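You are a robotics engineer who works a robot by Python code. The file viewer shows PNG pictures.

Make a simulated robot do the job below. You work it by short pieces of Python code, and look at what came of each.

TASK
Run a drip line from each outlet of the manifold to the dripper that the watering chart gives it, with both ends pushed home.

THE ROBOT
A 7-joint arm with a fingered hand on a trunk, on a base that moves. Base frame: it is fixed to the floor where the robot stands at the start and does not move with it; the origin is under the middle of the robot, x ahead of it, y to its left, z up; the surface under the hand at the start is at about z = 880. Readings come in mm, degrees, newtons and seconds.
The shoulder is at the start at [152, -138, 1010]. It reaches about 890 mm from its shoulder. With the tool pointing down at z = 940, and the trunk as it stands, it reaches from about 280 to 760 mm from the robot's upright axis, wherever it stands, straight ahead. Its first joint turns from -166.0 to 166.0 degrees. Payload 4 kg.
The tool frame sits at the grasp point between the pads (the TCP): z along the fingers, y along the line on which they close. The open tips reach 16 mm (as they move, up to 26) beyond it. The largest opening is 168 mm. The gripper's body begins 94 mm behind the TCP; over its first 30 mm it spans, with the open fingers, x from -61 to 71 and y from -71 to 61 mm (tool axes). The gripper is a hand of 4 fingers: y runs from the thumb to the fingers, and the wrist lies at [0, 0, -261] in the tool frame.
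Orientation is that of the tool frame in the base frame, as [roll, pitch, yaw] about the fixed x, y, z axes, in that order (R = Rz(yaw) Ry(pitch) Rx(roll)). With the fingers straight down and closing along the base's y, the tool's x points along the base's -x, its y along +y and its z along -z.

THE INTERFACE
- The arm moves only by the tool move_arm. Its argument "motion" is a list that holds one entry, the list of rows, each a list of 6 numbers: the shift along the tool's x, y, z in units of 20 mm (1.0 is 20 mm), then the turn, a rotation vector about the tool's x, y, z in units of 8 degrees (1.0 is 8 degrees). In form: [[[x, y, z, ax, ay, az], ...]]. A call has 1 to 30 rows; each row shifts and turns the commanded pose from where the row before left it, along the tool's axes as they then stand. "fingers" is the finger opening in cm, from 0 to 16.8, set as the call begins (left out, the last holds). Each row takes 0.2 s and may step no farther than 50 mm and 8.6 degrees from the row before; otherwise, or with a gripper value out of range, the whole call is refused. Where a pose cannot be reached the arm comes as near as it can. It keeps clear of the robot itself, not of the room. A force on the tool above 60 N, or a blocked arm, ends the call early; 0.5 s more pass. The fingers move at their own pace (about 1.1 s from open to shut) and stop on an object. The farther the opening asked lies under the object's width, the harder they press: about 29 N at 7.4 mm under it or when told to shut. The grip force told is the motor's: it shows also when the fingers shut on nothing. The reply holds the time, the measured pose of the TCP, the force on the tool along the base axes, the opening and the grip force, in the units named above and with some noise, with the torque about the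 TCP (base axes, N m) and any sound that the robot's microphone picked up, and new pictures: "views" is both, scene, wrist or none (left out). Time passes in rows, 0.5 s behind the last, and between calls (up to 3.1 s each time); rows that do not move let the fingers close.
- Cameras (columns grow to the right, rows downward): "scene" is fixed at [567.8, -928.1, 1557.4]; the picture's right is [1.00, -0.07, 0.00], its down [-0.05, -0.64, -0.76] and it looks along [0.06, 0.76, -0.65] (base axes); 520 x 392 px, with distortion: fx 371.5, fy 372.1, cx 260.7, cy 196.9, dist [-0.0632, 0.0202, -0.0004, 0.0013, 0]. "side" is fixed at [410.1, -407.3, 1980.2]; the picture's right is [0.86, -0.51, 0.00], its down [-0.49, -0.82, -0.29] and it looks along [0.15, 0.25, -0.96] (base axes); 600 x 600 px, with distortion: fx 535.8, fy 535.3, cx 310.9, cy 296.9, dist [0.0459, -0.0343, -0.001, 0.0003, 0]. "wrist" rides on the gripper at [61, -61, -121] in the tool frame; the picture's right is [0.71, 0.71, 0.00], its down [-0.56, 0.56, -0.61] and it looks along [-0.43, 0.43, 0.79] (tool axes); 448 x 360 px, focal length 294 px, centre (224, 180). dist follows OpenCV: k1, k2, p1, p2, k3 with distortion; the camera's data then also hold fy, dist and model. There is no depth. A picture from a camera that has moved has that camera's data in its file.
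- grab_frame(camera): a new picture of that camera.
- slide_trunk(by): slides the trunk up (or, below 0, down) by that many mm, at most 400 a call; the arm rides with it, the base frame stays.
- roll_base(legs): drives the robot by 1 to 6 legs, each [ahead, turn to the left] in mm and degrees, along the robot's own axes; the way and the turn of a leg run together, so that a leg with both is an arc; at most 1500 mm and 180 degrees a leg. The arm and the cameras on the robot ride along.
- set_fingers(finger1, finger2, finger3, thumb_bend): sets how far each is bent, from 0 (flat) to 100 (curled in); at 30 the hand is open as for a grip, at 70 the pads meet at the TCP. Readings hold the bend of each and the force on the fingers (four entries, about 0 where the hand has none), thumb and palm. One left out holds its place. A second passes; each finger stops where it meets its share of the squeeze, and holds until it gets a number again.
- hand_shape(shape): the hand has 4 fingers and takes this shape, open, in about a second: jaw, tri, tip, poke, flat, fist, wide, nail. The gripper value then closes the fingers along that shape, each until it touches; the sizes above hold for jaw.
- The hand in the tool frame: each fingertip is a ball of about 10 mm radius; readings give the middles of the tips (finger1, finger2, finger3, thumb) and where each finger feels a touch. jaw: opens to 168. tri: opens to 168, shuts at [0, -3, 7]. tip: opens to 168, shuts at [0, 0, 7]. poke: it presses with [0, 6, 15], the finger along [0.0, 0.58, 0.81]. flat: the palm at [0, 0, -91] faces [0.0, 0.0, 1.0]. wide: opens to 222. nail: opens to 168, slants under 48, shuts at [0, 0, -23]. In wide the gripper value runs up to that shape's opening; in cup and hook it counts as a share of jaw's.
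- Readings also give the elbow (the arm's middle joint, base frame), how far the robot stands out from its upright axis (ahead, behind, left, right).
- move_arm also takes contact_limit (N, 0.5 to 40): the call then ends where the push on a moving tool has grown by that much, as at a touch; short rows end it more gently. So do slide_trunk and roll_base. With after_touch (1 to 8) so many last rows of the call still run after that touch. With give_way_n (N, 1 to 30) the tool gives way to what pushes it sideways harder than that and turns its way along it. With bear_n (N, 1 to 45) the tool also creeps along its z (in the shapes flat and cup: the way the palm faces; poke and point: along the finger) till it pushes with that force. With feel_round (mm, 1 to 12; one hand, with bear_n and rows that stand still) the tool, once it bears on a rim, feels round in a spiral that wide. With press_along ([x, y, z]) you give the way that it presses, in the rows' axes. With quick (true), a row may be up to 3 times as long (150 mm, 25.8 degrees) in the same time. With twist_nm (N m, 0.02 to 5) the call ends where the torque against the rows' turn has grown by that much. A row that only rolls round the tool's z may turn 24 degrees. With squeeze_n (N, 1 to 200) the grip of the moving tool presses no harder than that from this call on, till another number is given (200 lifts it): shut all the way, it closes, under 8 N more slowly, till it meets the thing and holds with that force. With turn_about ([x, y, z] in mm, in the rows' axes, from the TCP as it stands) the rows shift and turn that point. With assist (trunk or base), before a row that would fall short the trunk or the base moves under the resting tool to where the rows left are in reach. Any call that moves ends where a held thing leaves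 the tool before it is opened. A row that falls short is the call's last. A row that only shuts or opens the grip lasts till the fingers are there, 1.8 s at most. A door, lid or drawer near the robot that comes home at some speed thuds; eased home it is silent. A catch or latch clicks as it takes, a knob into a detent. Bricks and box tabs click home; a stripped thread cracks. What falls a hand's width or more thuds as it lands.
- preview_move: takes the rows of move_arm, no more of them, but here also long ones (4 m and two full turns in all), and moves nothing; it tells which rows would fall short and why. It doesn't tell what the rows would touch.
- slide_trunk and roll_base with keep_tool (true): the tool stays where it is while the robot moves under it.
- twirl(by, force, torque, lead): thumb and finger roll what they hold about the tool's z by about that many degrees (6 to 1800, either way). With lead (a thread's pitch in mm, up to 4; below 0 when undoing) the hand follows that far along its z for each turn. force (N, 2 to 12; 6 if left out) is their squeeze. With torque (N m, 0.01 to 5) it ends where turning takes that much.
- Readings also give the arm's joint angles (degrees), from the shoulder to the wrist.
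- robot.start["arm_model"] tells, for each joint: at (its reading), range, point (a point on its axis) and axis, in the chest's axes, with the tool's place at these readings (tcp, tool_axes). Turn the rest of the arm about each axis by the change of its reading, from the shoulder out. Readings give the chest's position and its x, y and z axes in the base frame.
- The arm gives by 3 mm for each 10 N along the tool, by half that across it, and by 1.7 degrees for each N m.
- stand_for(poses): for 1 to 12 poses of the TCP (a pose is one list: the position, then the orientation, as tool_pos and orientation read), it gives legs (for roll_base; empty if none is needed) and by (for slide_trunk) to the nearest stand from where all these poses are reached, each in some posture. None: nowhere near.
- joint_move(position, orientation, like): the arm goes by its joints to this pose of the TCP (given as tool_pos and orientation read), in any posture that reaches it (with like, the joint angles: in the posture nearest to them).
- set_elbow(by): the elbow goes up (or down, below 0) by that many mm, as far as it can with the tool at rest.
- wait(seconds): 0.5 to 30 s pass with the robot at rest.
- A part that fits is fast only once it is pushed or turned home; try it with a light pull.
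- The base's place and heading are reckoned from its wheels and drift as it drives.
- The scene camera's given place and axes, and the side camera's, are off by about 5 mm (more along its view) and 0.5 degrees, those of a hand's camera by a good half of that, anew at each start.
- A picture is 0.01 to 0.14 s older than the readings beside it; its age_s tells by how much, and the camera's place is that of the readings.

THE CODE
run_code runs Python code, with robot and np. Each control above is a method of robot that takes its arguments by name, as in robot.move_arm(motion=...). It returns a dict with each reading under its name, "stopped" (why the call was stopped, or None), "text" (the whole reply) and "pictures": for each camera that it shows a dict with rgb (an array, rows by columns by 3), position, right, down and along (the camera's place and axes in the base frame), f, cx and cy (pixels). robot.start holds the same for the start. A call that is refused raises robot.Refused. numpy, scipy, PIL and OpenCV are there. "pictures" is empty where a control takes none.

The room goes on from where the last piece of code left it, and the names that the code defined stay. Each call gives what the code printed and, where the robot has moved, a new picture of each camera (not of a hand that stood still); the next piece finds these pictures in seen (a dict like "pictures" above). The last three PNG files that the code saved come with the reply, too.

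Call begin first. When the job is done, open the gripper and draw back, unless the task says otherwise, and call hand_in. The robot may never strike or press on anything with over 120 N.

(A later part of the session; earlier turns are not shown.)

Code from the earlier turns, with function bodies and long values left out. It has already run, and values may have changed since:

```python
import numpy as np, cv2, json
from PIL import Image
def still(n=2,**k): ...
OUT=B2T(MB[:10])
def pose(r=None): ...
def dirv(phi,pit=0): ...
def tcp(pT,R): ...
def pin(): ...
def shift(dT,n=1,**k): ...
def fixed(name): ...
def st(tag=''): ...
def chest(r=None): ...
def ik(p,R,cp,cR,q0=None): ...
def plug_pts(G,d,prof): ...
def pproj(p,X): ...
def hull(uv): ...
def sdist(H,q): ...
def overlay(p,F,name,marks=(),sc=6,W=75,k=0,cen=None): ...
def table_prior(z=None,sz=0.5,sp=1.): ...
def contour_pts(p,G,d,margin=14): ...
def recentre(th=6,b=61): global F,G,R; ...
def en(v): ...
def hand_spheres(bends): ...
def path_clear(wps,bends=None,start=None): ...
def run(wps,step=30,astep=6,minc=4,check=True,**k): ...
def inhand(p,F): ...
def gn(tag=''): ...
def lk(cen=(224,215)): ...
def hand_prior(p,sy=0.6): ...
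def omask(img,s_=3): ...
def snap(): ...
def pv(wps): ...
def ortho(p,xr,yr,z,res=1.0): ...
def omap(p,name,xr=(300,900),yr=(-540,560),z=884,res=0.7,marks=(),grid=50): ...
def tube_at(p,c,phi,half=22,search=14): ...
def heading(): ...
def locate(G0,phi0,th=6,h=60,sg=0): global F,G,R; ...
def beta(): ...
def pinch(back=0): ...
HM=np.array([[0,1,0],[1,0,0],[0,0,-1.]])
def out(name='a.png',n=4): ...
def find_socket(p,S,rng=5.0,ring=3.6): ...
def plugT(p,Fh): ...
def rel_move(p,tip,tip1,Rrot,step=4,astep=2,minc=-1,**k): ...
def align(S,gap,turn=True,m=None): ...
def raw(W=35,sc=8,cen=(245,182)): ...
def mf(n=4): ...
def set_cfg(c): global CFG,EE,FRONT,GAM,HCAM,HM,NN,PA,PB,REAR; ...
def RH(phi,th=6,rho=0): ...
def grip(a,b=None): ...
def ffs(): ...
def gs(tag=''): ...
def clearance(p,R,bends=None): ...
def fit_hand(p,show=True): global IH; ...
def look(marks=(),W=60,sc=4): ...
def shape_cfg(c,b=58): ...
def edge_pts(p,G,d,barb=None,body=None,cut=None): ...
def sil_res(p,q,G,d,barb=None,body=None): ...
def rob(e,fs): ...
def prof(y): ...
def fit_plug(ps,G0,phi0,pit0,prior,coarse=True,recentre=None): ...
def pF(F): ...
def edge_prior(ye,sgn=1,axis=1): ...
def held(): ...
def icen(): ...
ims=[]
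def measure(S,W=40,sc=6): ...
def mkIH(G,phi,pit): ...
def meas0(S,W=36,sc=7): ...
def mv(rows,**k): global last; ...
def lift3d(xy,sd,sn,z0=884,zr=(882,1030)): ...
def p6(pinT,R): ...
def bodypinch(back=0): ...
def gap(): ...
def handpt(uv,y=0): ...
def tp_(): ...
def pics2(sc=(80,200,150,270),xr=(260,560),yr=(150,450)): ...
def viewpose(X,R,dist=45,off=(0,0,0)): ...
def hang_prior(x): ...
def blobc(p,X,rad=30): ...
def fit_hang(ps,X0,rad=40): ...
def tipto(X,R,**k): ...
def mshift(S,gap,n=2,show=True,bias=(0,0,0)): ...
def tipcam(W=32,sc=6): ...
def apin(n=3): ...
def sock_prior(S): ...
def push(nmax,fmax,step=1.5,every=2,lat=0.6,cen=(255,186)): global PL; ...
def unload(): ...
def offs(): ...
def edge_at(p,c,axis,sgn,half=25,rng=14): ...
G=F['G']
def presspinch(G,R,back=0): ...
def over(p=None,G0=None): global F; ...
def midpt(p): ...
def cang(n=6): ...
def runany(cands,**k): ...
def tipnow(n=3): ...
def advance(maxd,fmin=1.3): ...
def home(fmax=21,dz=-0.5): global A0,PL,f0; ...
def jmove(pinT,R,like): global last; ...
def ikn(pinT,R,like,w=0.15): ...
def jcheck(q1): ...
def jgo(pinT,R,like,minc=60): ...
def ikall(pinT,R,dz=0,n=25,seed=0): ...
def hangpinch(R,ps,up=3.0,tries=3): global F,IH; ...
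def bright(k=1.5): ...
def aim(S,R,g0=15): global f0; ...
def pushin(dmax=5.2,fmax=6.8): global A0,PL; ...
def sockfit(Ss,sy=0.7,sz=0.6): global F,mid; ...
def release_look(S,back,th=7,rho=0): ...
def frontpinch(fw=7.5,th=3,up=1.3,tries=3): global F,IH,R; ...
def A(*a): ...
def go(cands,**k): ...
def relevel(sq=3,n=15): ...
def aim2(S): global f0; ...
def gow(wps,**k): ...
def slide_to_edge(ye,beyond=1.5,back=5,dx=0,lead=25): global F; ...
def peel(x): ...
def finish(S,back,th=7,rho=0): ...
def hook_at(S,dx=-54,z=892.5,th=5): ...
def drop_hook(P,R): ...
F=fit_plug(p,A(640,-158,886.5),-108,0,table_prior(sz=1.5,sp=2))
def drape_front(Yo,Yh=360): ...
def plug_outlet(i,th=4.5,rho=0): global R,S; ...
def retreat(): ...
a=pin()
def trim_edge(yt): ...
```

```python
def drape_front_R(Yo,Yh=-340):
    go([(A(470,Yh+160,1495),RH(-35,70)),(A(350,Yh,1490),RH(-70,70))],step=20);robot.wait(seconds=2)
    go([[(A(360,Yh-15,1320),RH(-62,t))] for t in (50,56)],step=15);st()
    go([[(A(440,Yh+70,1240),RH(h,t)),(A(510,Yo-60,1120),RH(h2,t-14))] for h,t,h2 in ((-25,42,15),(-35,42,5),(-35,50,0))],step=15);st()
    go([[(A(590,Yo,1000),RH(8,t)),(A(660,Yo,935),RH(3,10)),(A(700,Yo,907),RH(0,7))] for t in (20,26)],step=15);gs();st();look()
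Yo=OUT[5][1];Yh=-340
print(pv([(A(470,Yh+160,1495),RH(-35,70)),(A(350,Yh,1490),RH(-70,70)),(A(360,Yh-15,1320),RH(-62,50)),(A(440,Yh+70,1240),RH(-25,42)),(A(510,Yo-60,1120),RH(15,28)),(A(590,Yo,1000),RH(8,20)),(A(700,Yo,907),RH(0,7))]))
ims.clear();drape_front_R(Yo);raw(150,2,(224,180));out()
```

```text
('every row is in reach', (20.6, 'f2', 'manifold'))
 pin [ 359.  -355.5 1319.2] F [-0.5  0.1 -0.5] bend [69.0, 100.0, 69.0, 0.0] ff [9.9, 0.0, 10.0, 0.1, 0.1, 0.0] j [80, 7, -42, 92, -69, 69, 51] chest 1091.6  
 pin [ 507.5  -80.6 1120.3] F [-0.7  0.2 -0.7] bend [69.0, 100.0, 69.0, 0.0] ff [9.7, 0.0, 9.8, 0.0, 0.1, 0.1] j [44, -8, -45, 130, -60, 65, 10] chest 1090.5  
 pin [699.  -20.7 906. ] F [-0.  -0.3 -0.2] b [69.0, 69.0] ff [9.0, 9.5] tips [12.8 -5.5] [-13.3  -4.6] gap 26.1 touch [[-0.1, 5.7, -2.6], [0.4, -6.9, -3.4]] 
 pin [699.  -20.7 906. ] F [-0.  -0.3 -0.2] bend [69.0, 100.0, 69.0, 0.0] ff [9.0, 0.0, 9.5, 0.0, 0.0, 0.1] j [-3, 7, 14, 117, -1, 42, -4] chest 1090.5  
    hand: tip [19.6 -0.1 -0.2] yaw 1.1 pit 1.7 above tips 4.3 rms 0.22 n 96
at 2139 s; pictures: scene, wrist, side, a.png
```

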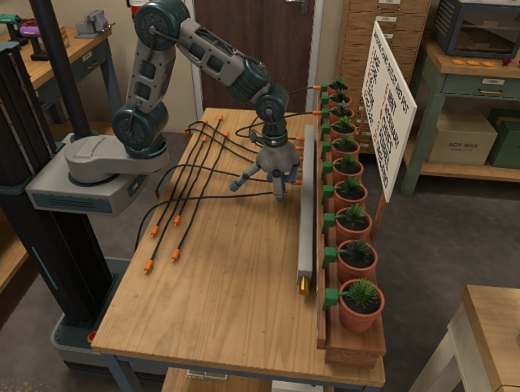

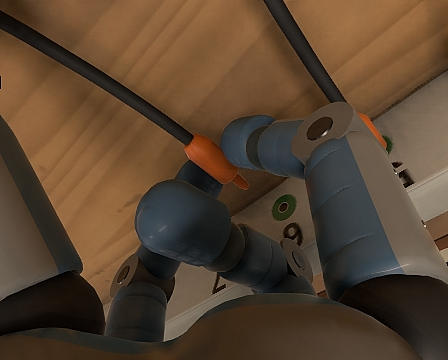

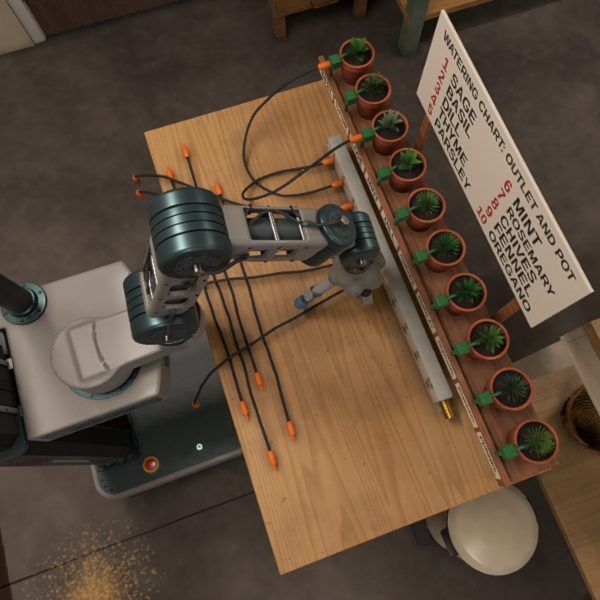

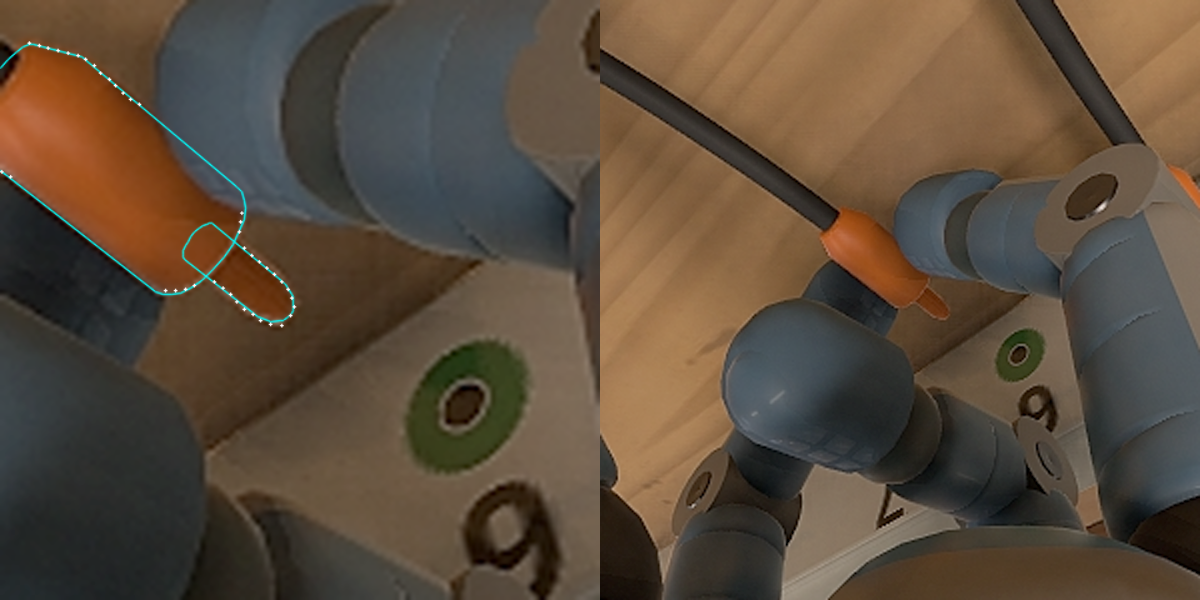

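```python
ims.clear();S=OUT[5]+[2,0,-0.7];R=RH(0,6)
a,_=tipto(S+[7,0,0],R);print(clearance(tcp(a,R),R))
go([tipto(S+[-7,0,0],R)],step=8,minc=0,squeeze_n=6);gs();look()
e=mshift(S,4,n=2);look();e=mshift(S,2.5,n=1)
f0=mf(2);shift([6.5,0,0],n=8,contact_limit=2);f=mf(2)-f0;print(f,tipnow(2)-S);gs();tipcam();bright();out()
```

```text
(-1.2, 'f1', 'manifold')
   no: clearance (-0.6, 'f2', 'manifold')
Traceback (most recent call last):
  File "code192", line 3, in go
    r=runany(cands,**k)
  File "code149", line 6, in runany
    raise err
  File "code149", line 4, in runany
    try: return run(wp,**k)
                ~~~^^^^^^^^
  File "code33", line 42, in run
    if c[0]<minc: raise RuntimeError('clearance %s'%(c,))
                  ^^^^^^^^^^^^^^^^^^^^^^^^^^^^^^^^^^^^^^^
RuntimeError: clearance (-0.6, 'f2', 'manifold')
at 2139 s; pictures: none, as the robot has not moved
```

```python
for t in (6,7,8,9,10,12):
    R=RH(0,t);cs=[clearance(tcp(tipto(S+[x,0,0],R)[0],R),R) for x in (-7,0,5)];print(t,cs)
    if min(c[0] for c in cs[:2])>0.2: break
go([tipto(S+[-7,0,0],R)],step=8,minc=-1.5,squeeze_n=6,contact_limit=3);gs();look()
e=mshift(S,4,n=2);look();e=mshift(S,2.5,n=1)
f0=mf(2);shift([6.5,0,0],n=8,contact_limit=2);f=mf(2)-f0;print(f,tipnow(2)-S);gs();tipcam();bright();out()
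```

```text
6 [(-0.6, 'f2', 'manifold'), (-0.6, 'f2', 'manifold'), (-0.6, 'f2', 'manifold')]
7 [(-0.4, 'f2', 'manifold'), (-0.4, 'f2', 'manifold'), (-0.4, 'f2', 'manifold')]
8 [(-0.2, 'f2', 'manifold'), (-0.2, 'f2', 'manifold'), (-0.2, 'f2', 'manifold')]
9 [(-0.1, 'f2', 'manifold'), (-0.1, 'f2', 'manifold'), (-0.1, 'f2', 'manifold')]
10 [(0.1, 'f2', 'manifold'), (0.1, 'f2', 'manifold'), (0.1, 'f2', 'manifold')]
12 [(0.4, 'f2', 'manifold'), (0.4, 'f2', 'manifold'), (-0.3, 'f1', 'manifold')]
 pin [732.6 -20.9 896.9] F [-0.5  0.6  0.3] b [69.0, 69.0] ff [3.6, 4.1] tips [14.1 -4.6] [-13.8  -4.6] gap 27.9 touch [[0.1, 6.1, -3.6], [0.1, -5.4, -2.6]] 
    hand: tip [19.5  0.5 -0.2] yaw 1.8 pit -1.5 above tips 4.9 rms 0.21 n 129
   tip-socket [-6.7  1.5  1.7] yaw 1.6 pit 10.6 S-model [ 0.  -1.7  0.3] score 26
    hand: tip [19.5  0.2 -0.8] yaw 2.2 pit -4.9 above tips 5.4 rms 0.24 n 124
   tip-socket [-3.9 -0.6 -0.7] yaw 1.9 pit 7.2 S-model [ 0.  -1.3 -0.7] score 23
STOPPED: stopped in row 2: the held thing left the tool; the commanded pose is now the measured one
[ 0.1 -0.3 -0.1] [ 4.7 -1.3 -1. ]
 pin [742.6 -22.6 894. ] F [-0.3 -0.7  0.3] b [71.0, 71.0] ff [0.2, 0.2] tips [ 8.7 -1.6] [-8.8 -2.7] gap 17.5 touch None
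at 2152 s; pictures: scene, wrist, side, a.png
```

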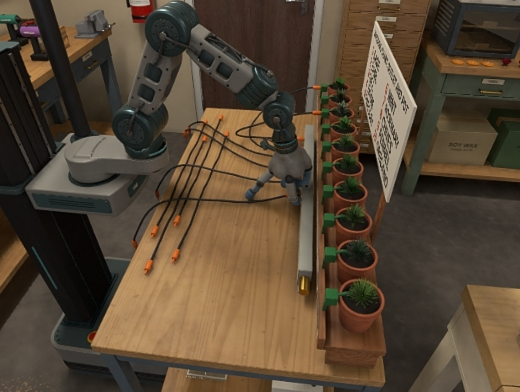

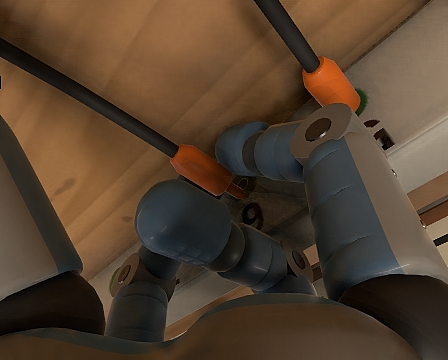

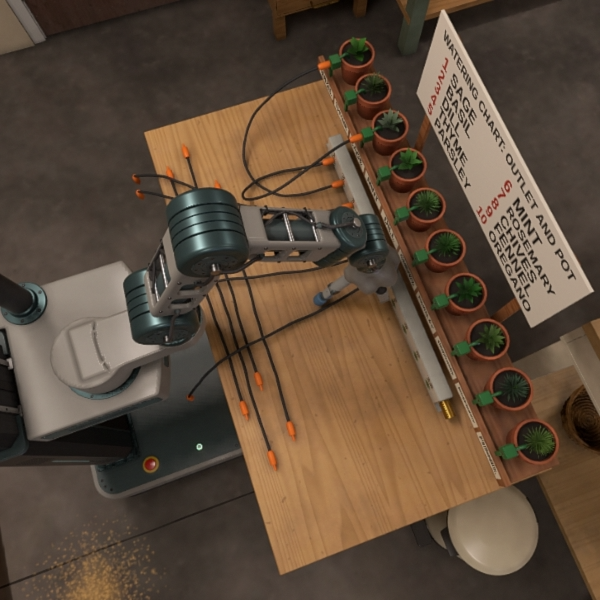

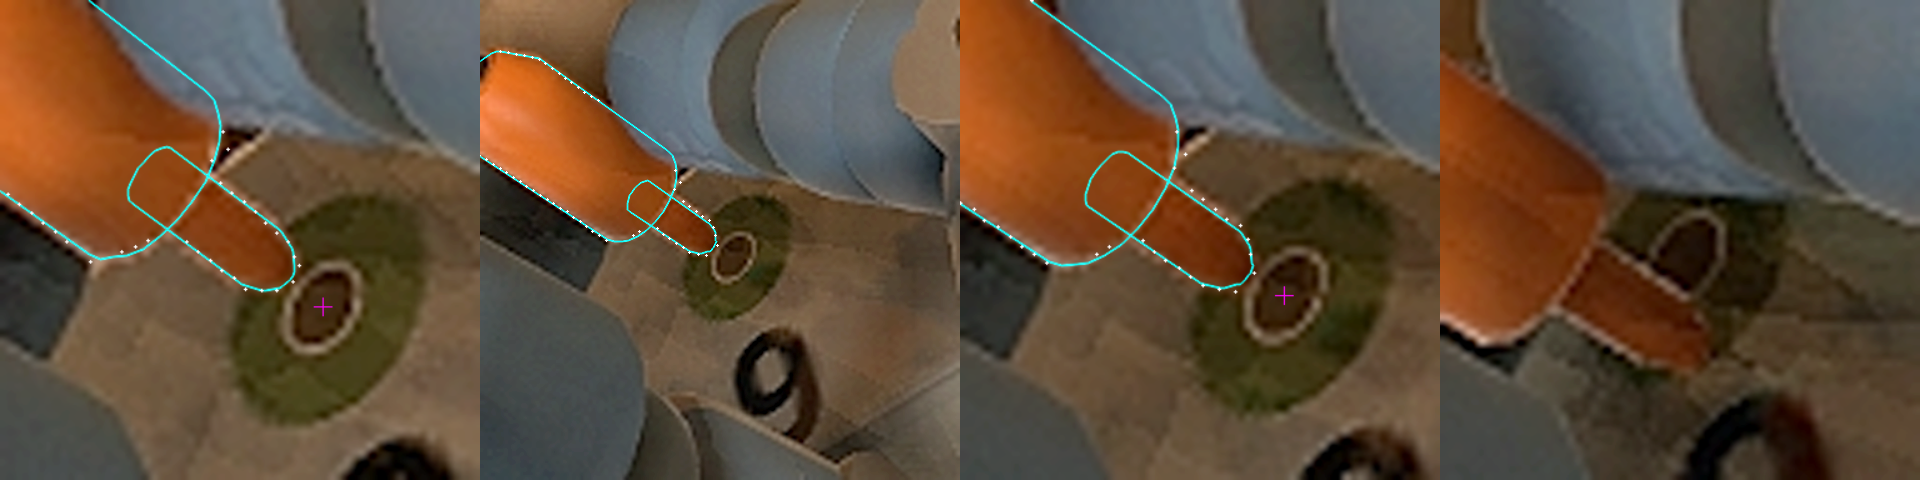

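```python
def cradle(G0=None,show=True):
    global F
    p=snap();mid=midpt(p)
    def pri_cr(x):
        d=dirv(x[3],x[4]);g=x[:3]+d*(mid[0]-x[0])/d[0]
        return [(g[1]-mid[1])/0.7,(x[3]-5)/8,(x[4]-4)/8]
    F=fit_plug(p,mid+[-12,0,12] if G0 is None else G0,5,4,pri_cr,recentre=False);Sm,sc_=find_socket(p,S)
    ims.append(overlay(p,F,None,marks=[Sm],sc=5,W=48));pF(F)
    print('   mid',mid,'G-mid',F['G']-mid,'tip-S',F['tip']-Sm,'S-model',Sm-S,'score %.0f'%sc_,gap()[0]);return F['tip']-Sm
ims.clear();e=cradle();e=cradle(F['G']);bright();out()
```

```text
G [725.7 -24.3 910.9] phi 6.0 pit 12.9 rms 0.21 n 135
   mid [740.  -22.7 899.1] G-mid [-14.4  -1.6  11.7] tip-S [-3.9  1.4 11.8] S-model [ 0.  -1.7 -0.1] score 11 17.5
G [725.7 -24.2 910.9] phi 5.8 pit 12.5 rms 0.21 n 139
   mid [740.  -22.7 899.1] G-mid [-14.4  -1.5  11.8] tip-S [-3.9  1.5 11.5] S-model [ 0.  -1.8  0.1] score 13 17.5
at 2152 s; pictures: scene, wrist, side, a.png
```

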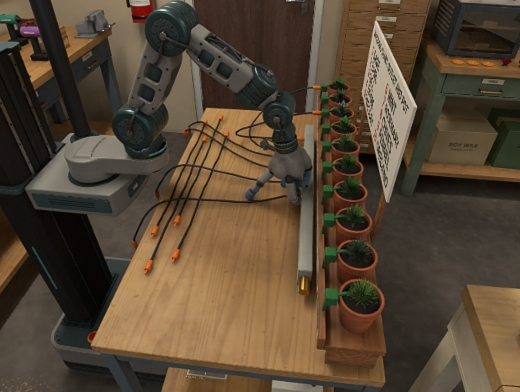

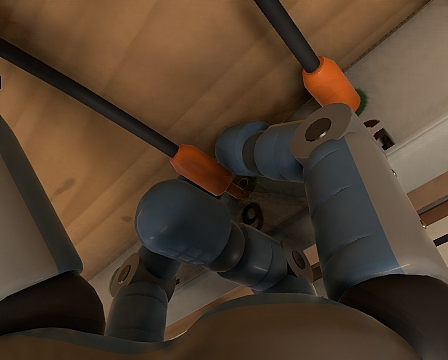

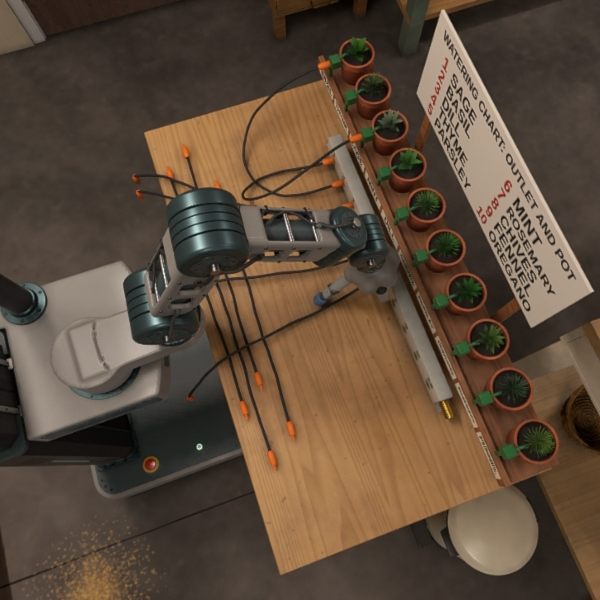

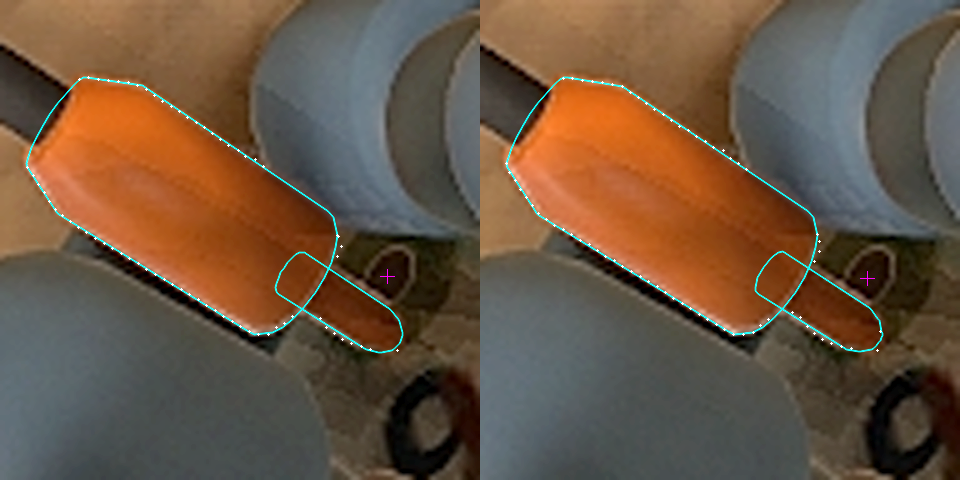

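```python
for x in (700,705,710,714):
    print(x,[(t,z,clearance(tcp(A(x,-22,z),RH(0,t)),RH(0,t))) for t,z in ((7,888),(9,889),(7,891))])
ims.clear()
for i in range(2):
    shift([-6,0,0.5],n=4);e=cradle(F['G'])
bright();out()
```

```text
700 [(7, 888, (5.7, 'th', 'table')), (9, 889, (2.2, 'th', 'table')), (7, 891, (8.7, 'th', 'table'))]
705 [(7, 888, (5.7, 'th', 'table')), (9, 889, (2.2, 'th', 'table')), (7, 891, (7.4, 'f2', 'manifold'))]
710 [(7, 888, (1.6, 'f2', 'manifold')), (9, 889, (2.2, 'th', 'table')), (7, 891, (2.8, 'f2', 'manifold'))]
714 [(7, 888, (-2.1, 'f2', 'manifold')), (9, 889, (0.5, 'f2', 'manifold')), (7, 891, (-0.5, 'f2', 'manifold'))]
G [720.2 -24.  910.3] phi 8.0 pit 13.6 rms 0.21 n 142
   mid [734.3 -22.  898.8] G-mid [-14.1  -2.   11.5] tip-S [-9.5  2.4 12.9] S-model [ 0.  -1.6 -1.4] score 18 17.5
G [715.2 -22.2 912.7] phi 6.6 pit 8.5 rms 0.21 n 133
   mid [730.2 -20.6 899.8] G-mid [-15.   -1.7  12.8] tip-S [-14.    0.3   9.8] S-model [0.  1.7 1.6] score 25 17.5
at 2156 s; pictures: scene, wrist, side, a.png
```

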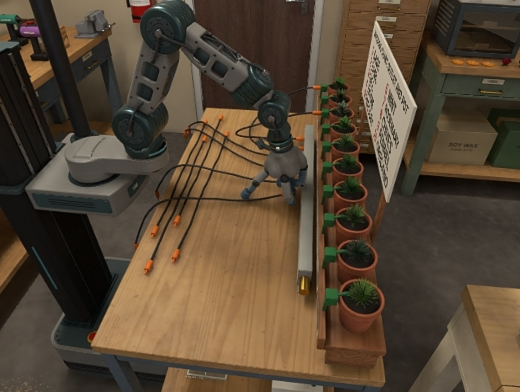

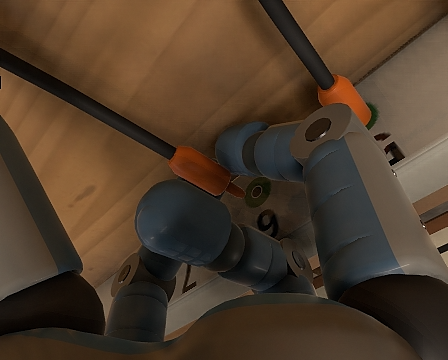

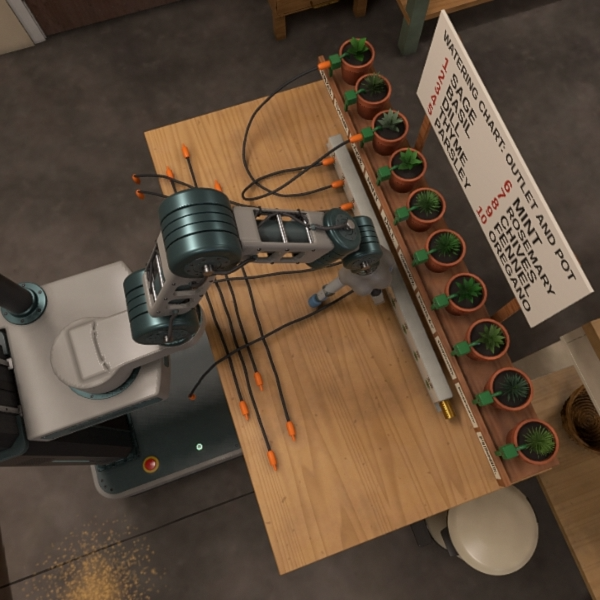

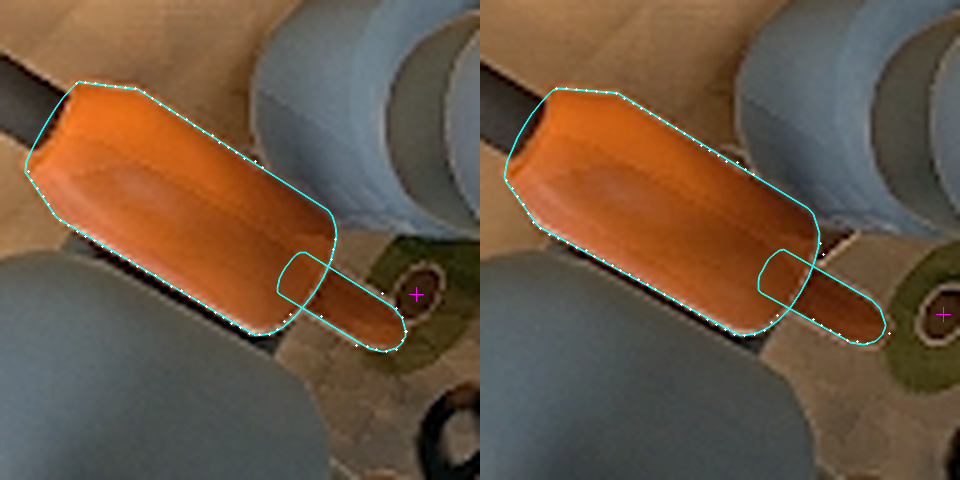

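```python
for b in (0,5,10,15,20,25,30,35,40,50):
    S_,nm=hand_spheres([71,100,71,b]);k=[i for i,n_ in enumerate(nm) if n_=='th'];print(b,(S_[k[-1],:3]@HM.T).round(1),S_[k[-1],3],(S_[k[-3],:3]@HM.T).round(1))
p=snap();Image.fromarray(cv2.resize(p['rgb'],None,fx=2.5,fy=2.5,interpolation=cv2.INTER_CUBIC)).save('c.png')
sd,sn=pics2(sc=(150,290,110,250),xr=(260,760),yr=(-350,150));st()
```

```text
0 [-128.    0.   17.] 11.0 [-116.5    0.    33.8]
5 [-123.6    0.    12.6] 11.0 [-112.7    0.    29.8]
10 [-118.8    0.     8.2] 11.0 [-108.6    0.    25.8]
15 [-112.8    0.     4.2] 11.0 [-104.     0.    22.5]
20 [-106.6    0.     0.3] 11.0 [-99.1   0.   19.1]
25 [-99.8   0.   -3.4] 11.0 [-93.7   0.   16. ]
30 [-93.   0.  -7.] 11.0 [-87.8   0.   12.7]
35 [-83.    0.   -7.5] 11.0 [-81.8   0.   12.8]
40 [-73.   0.  -8.] 11.0 [-74.9   0.   12.2]
50 [-52.   0.  -8.] 11.0 [-59.    0.   11.1]
 pin [731.1 -22.2 894. ] F [-0.3 -0.6 -0.8] bend [71.0, 100.0, 71.0, 0.0] ff [0.0, 0.1, 0.0, 0.0, 0.0, 0.1] j [-2, 7, 18, 116, -1, 34, -4] chest 1090.5
at 2159 s; pictures: scene, wrist, side, c.png, a.png
```

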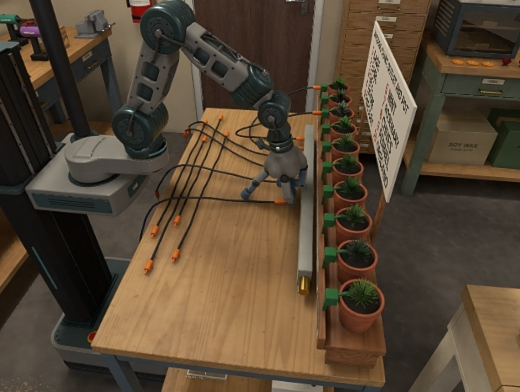

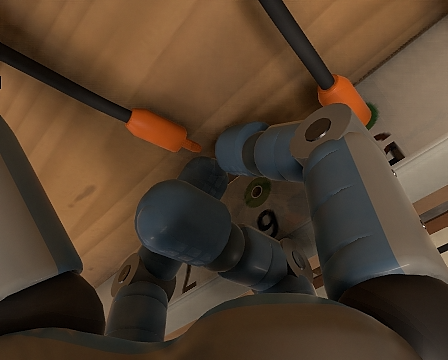

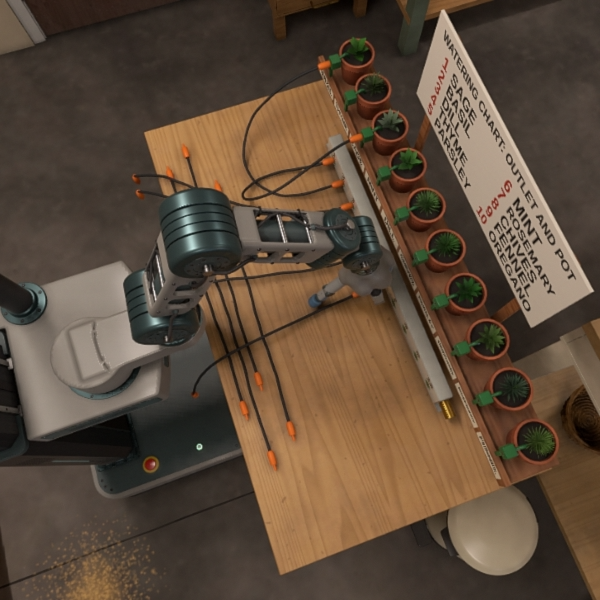

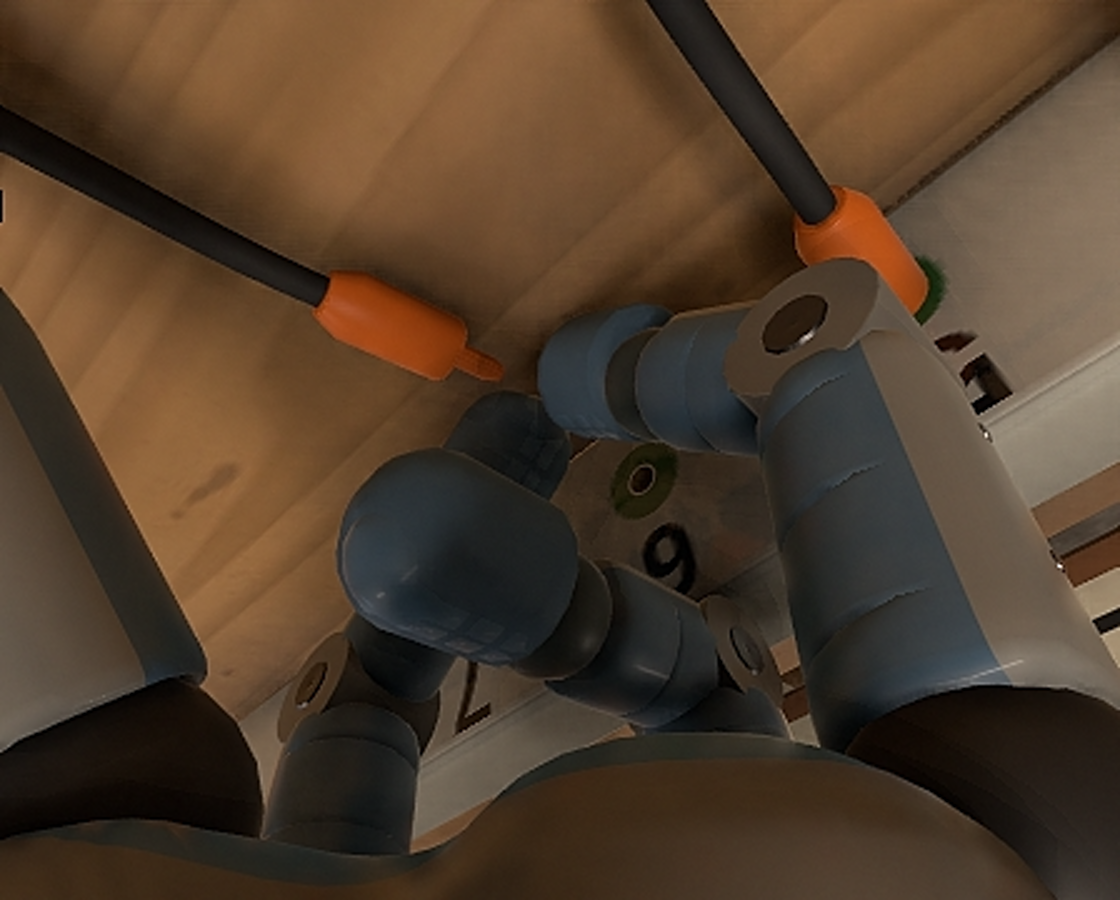

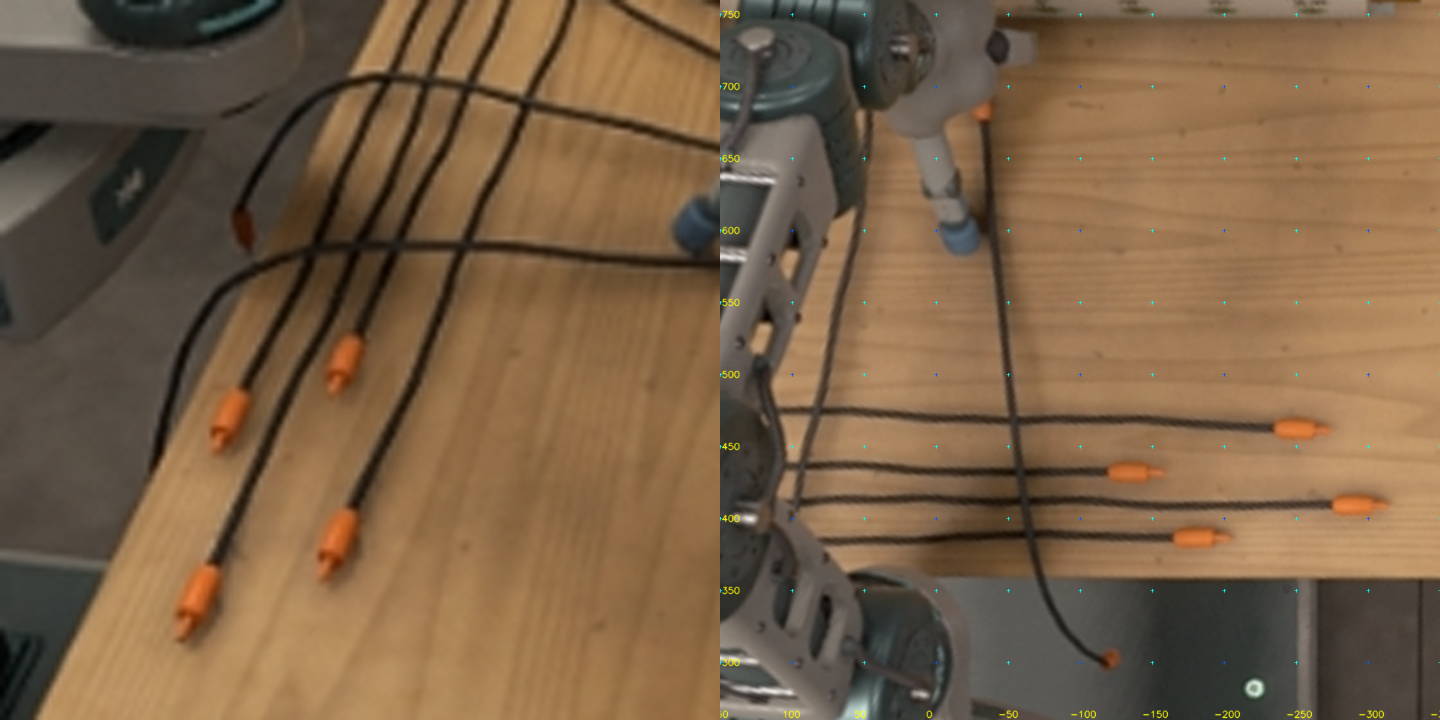

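```python
ims.clear();p=snap();F=fit_plug(p,A(697,-30,886.5),4,0,table_prior(sz=1,sp=2));pF(F);ims.append(overlay(p,F,None,sc=3,W=80))
assert F['rms']<0.6
G=F['G'];R=RH(F['phi'],1);still(1,squeeze_n=200);grip(64)
go([(G+[-2,0,24],R)],step=10,minc=-3,contact_limit=3)
p=snap();F=fit_plug(p,G,F['phi'],0,table_prior(sz=1,sp=2));pF(F);ims.append(overlay(p,F,None,sc=4,W=60));G=F['G'];R=RH(F['phi'],1)
assert F['rms']<0.6
presspinch(G,R,3);over();out()
```

```text
G [699.  -32.9 885.2] phi 9.3 pit 0.7 rms 0.21 n 171
G [698.4 -32.4 885.6] phi 8.0 pit -1.3 rms 0.23 n 99
held pin [696.4 -32.2 892.8] F [0.  0.2 2.2] b [67.0, 68.0] ff [3.6, 3.6] tips [13.6 -8.4] [-13.1  -8.2] gap 26.7 touch [[-0.1, 6.0, -10.6], [0.1, -5.8, -9.7]] 
G [697.6 -32.  886.6] phi 7.9 pit -0.4 rms 0.27 n 78
at 2171 s; pictures: scene, wrist, side, a.png
```

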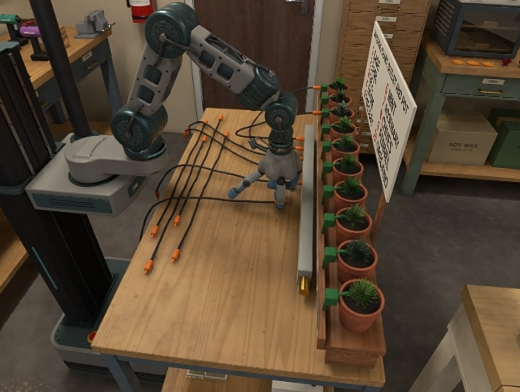

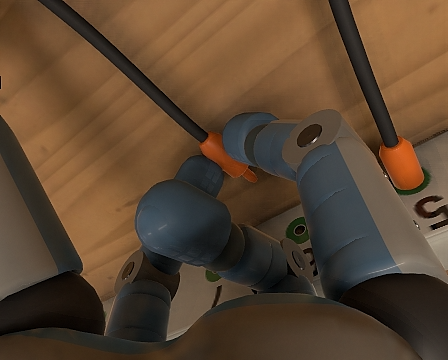

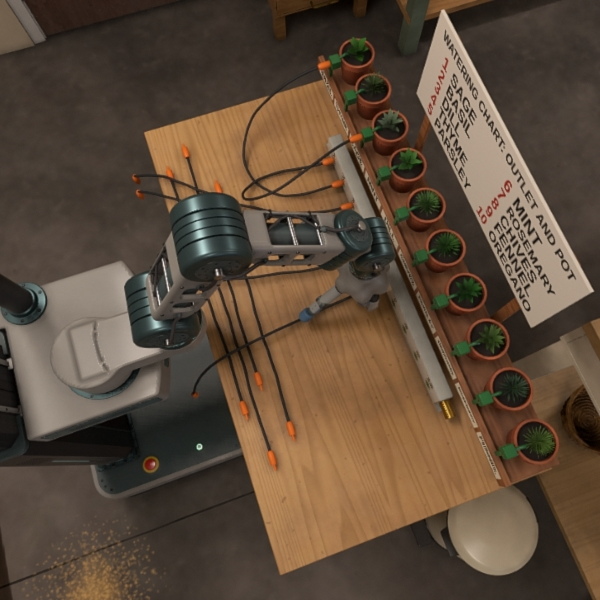

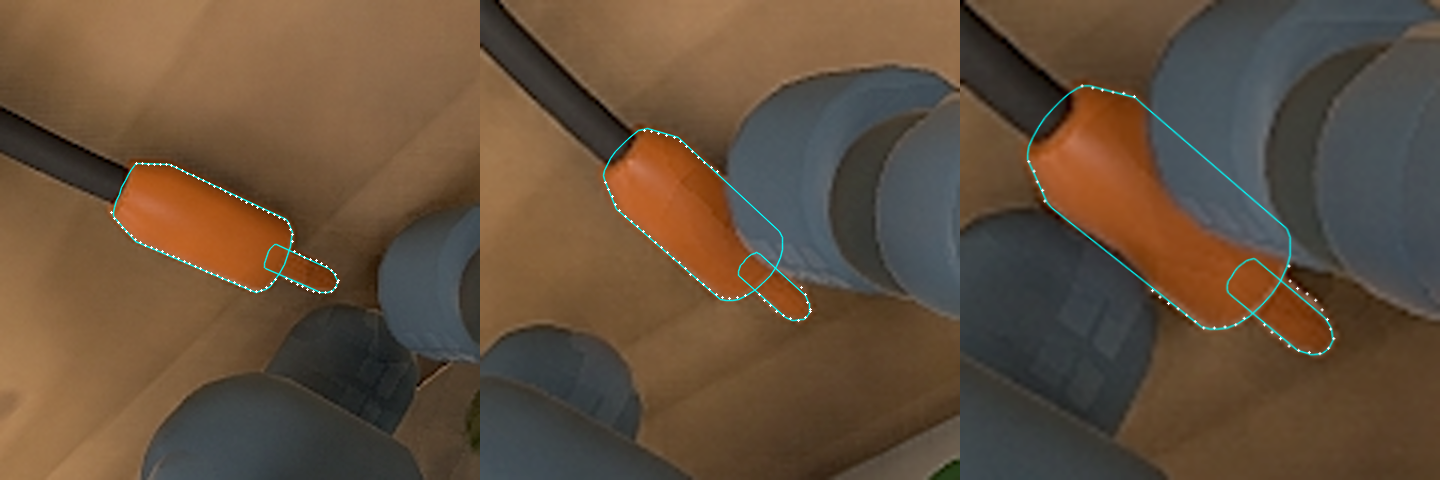

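```python
def tslide(wps,step=7):
    "slide a press-pinched plug through (x,y,heading) points"
    global F
    for x,y,h in wps:
        z=pin()[2];z=0.5*(z+892.4)
        for k in range(3):
            r=go([(A(x,y,z),RH(h,0))],step=step,astep=2,minc=-20)
            if not r['stopped']: break
        f=mf(2);F['phi']=h;p=over(G0=pin()*[1,1,0]+dirv(h)*3+[0,0,886.5]);e=F['G']-midpt(p)
        print('   F',f,'ff',ffs(),'G-mid along %.1f'%(e@dirv(h)))
        if F['rms']>0.6 or abs(e@dirv(h))>9 or min(ffs())<2: raise RuntimeError('lost the plug?')
        if f[2]<1.0: shift([0,0,-0.5])
        if f[2]>4.5: shift([0,0,0.5])
ims.clear();gs();tslide([(688,-65,-15),(670,-125,-40),(645,-200,-60)]);out(n=3)
```

```text
pin [696.4 -32.2 892.8] F [-0.1 -0.3  0.4] b [67.0, 68.0] ff [3.8, 3.7] tips [13.6 -8.4] [-13.1  -8.2] gap 26.7 touch [[0.0, 6.5, -11.6], [-0.3, -6.2, -10.0]] 
G [689.2 -65.6 886.5] phi -14.8 pit -1.2 rms 0.28 n 78
   F [-0.  -0.2 -0.2] ff [3.5, 3.7] G-mid along 1.0
G [ 670.4 -126.2  886.8] phi -37.8 pit 0.3 rms 0.28 n 85
   F [0.2 1.2 3.5] ff [5.6, 4.0] G-mid along 1.1
G [ 647.1 -197.2  886.7] phi -57.0 pit -0.7 rms 0.28 n 89
   F [-0.1  1.4  3. ] ff [5.4, 3.4] G-mid along -0.2
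at 2183 s; pictures: scene, wrist, side, a.png
```

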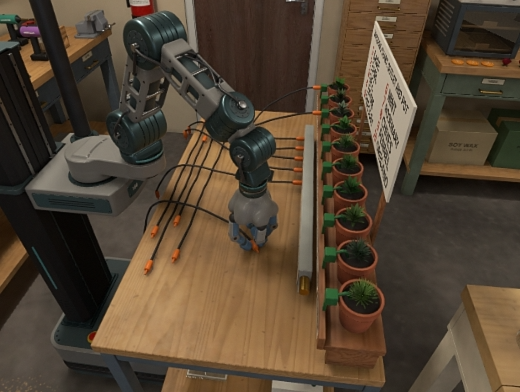

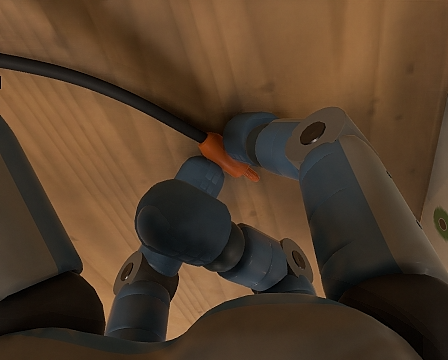

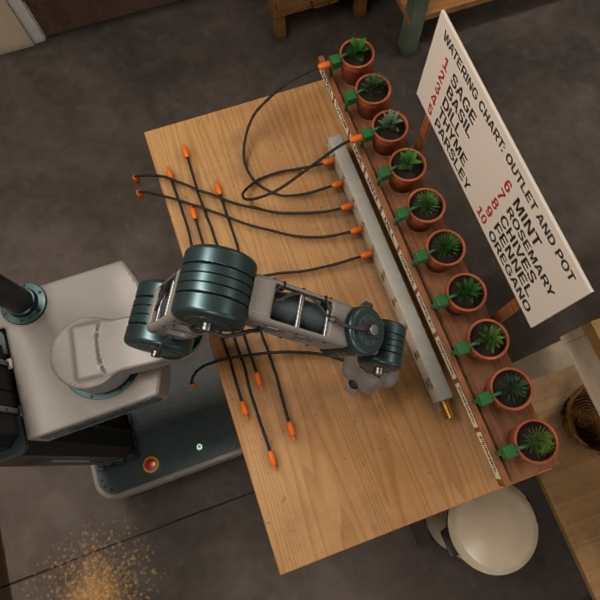

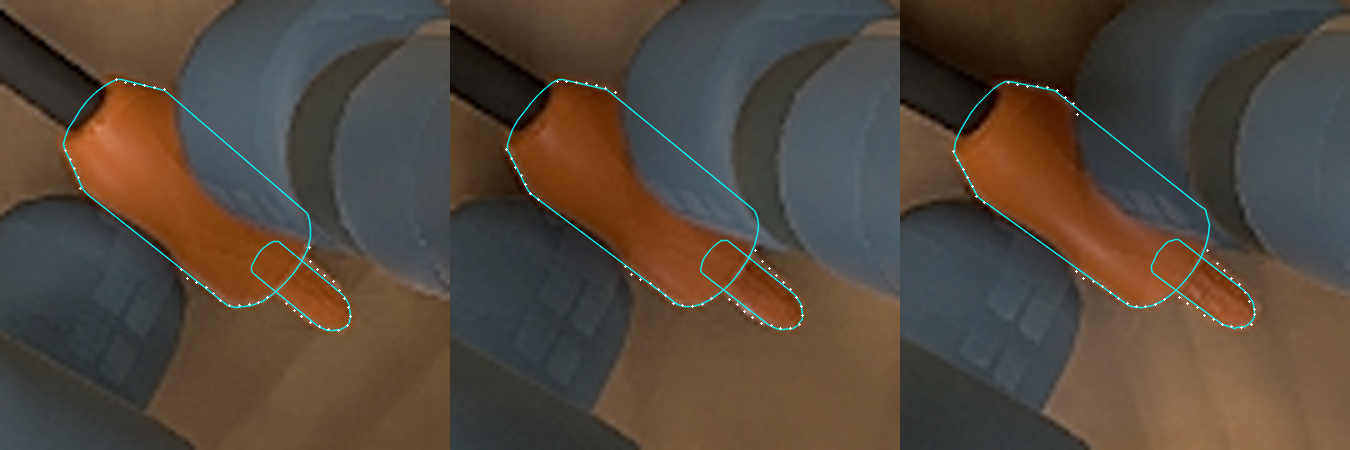

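```python
ims.clear();tslide([(640,-280,-60),(625,-360,-68),(600,-430,-78),(585,-468,-88)]);out(n=4)
omap(fixed('side'),'b.png',xr=(260,800),yr=(-540,200))
```

```text
G [ 638.8 -280.9  886.7] phi -55.2 pit -0.2 rms 0.26 n 88
   F [-0.7  0.6  0.8] ff [3.1, 3.0] G-mid along 0.4
G [ 624.8 -357.4  886.6] phi -62.0 pit -0.8 rms 0.28 n 91
   F [-0.2  1.7  3.1] ff [4.1, 3.2] G-mid along -0.2
G [ 598.4 -429.3  886.3] phi -68.3 pit -0.6 rms 0.27 n 87
   F [-0.1  0.   1.5] ff [1.9, 2.0] G-mid along -0.7
Traceback (most recent call last):
  File "code232", line 1, in <module>
    ims.clear();tslide([(640,-280,-60),(625,-360,-68),(600,-430,-78),(585,-468,-88)]);out(n=4)
                ~~~~~~^^^^^^^^^^^^^^^^^^^^^^^^^^^^^^^^^^^^^^^^^^^^^^^^^^^^^^^^^^^^^^^
  File "code231", line 11, in tslide
    if F['rms']>0.6 or abs(e@dirv(h))>9 or min(ffs())<2: raise RuntimeError('lost the plug?')
                                                         ^^^^^^^^^^^^^^^^^^^^^^^^^^^^^^^^^^^^
RuntimeError: lost the plug?
at 2195 s; pictures: scene, wrist, side
```

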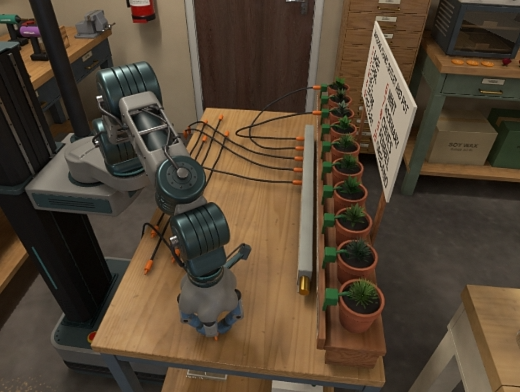

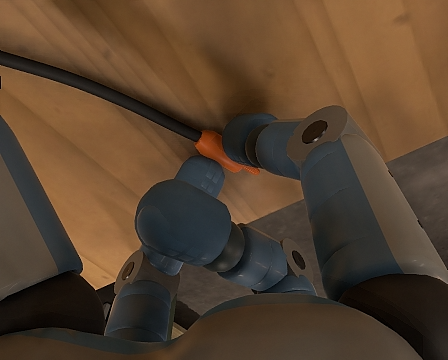

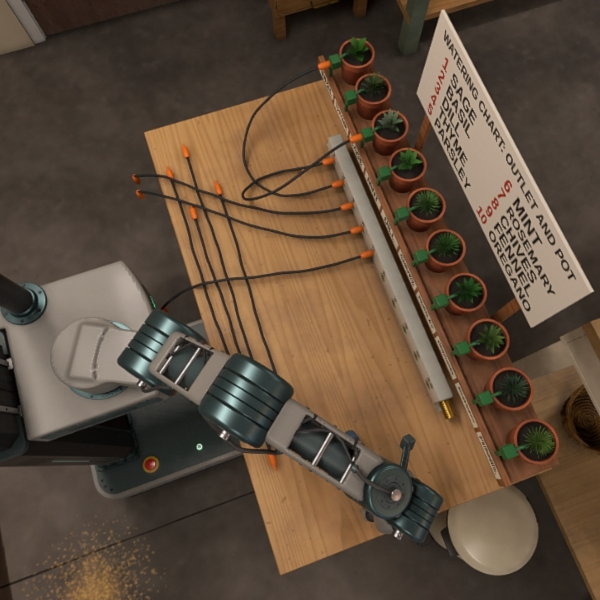

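```python
ims.clear();shift([0,0,-0.6]);grip(70);gs()
tslide([(612,-436,-58),(650,-446,-48),(690,-455,-48)],step=6);out(n=3)
sd,sn=pics2(sc=(190,370,80,260),xr=(260,760),yr=(-540,-40));Image.open('a.png').save('b.png');out(n=3)
```

```text
pin [ 600.2 -429.8  893.7] F [-0.1  1.3  3.5] b [67.0, 69.0] ff [6.2, 5.1] tips [14.2 -9.3] [-12.3  -7.5] gap 26.6 touch [[1.0, 6.5, -12.0], [-1.0, -5.2, -12.0]] 
G [ 608.1 -434.6  886.5] phi -54.0 pit 0.1 rms 0.25 n 76
   F [-1.7  1.4  6.5] ff [5.7, 6.5] G-mid along -2.1
G [ 648.6 -443.8  886.2] phi -43.7 pit -0.3 rms 0.25 n 75
   F [-1.9  0.6  6.7] ff [5.7, 6.4] G-mid along -2.1
G [ 687.3 -451.6  886.2] phi -43.8 pit -0.9 rms 0.26 n 75
   F [-2.8  1.1  6.9] ff [5.7, 6.7] G-mid along -2.8
at 2207 s; pictures: scene, wrist, side, b.png, a.png
```

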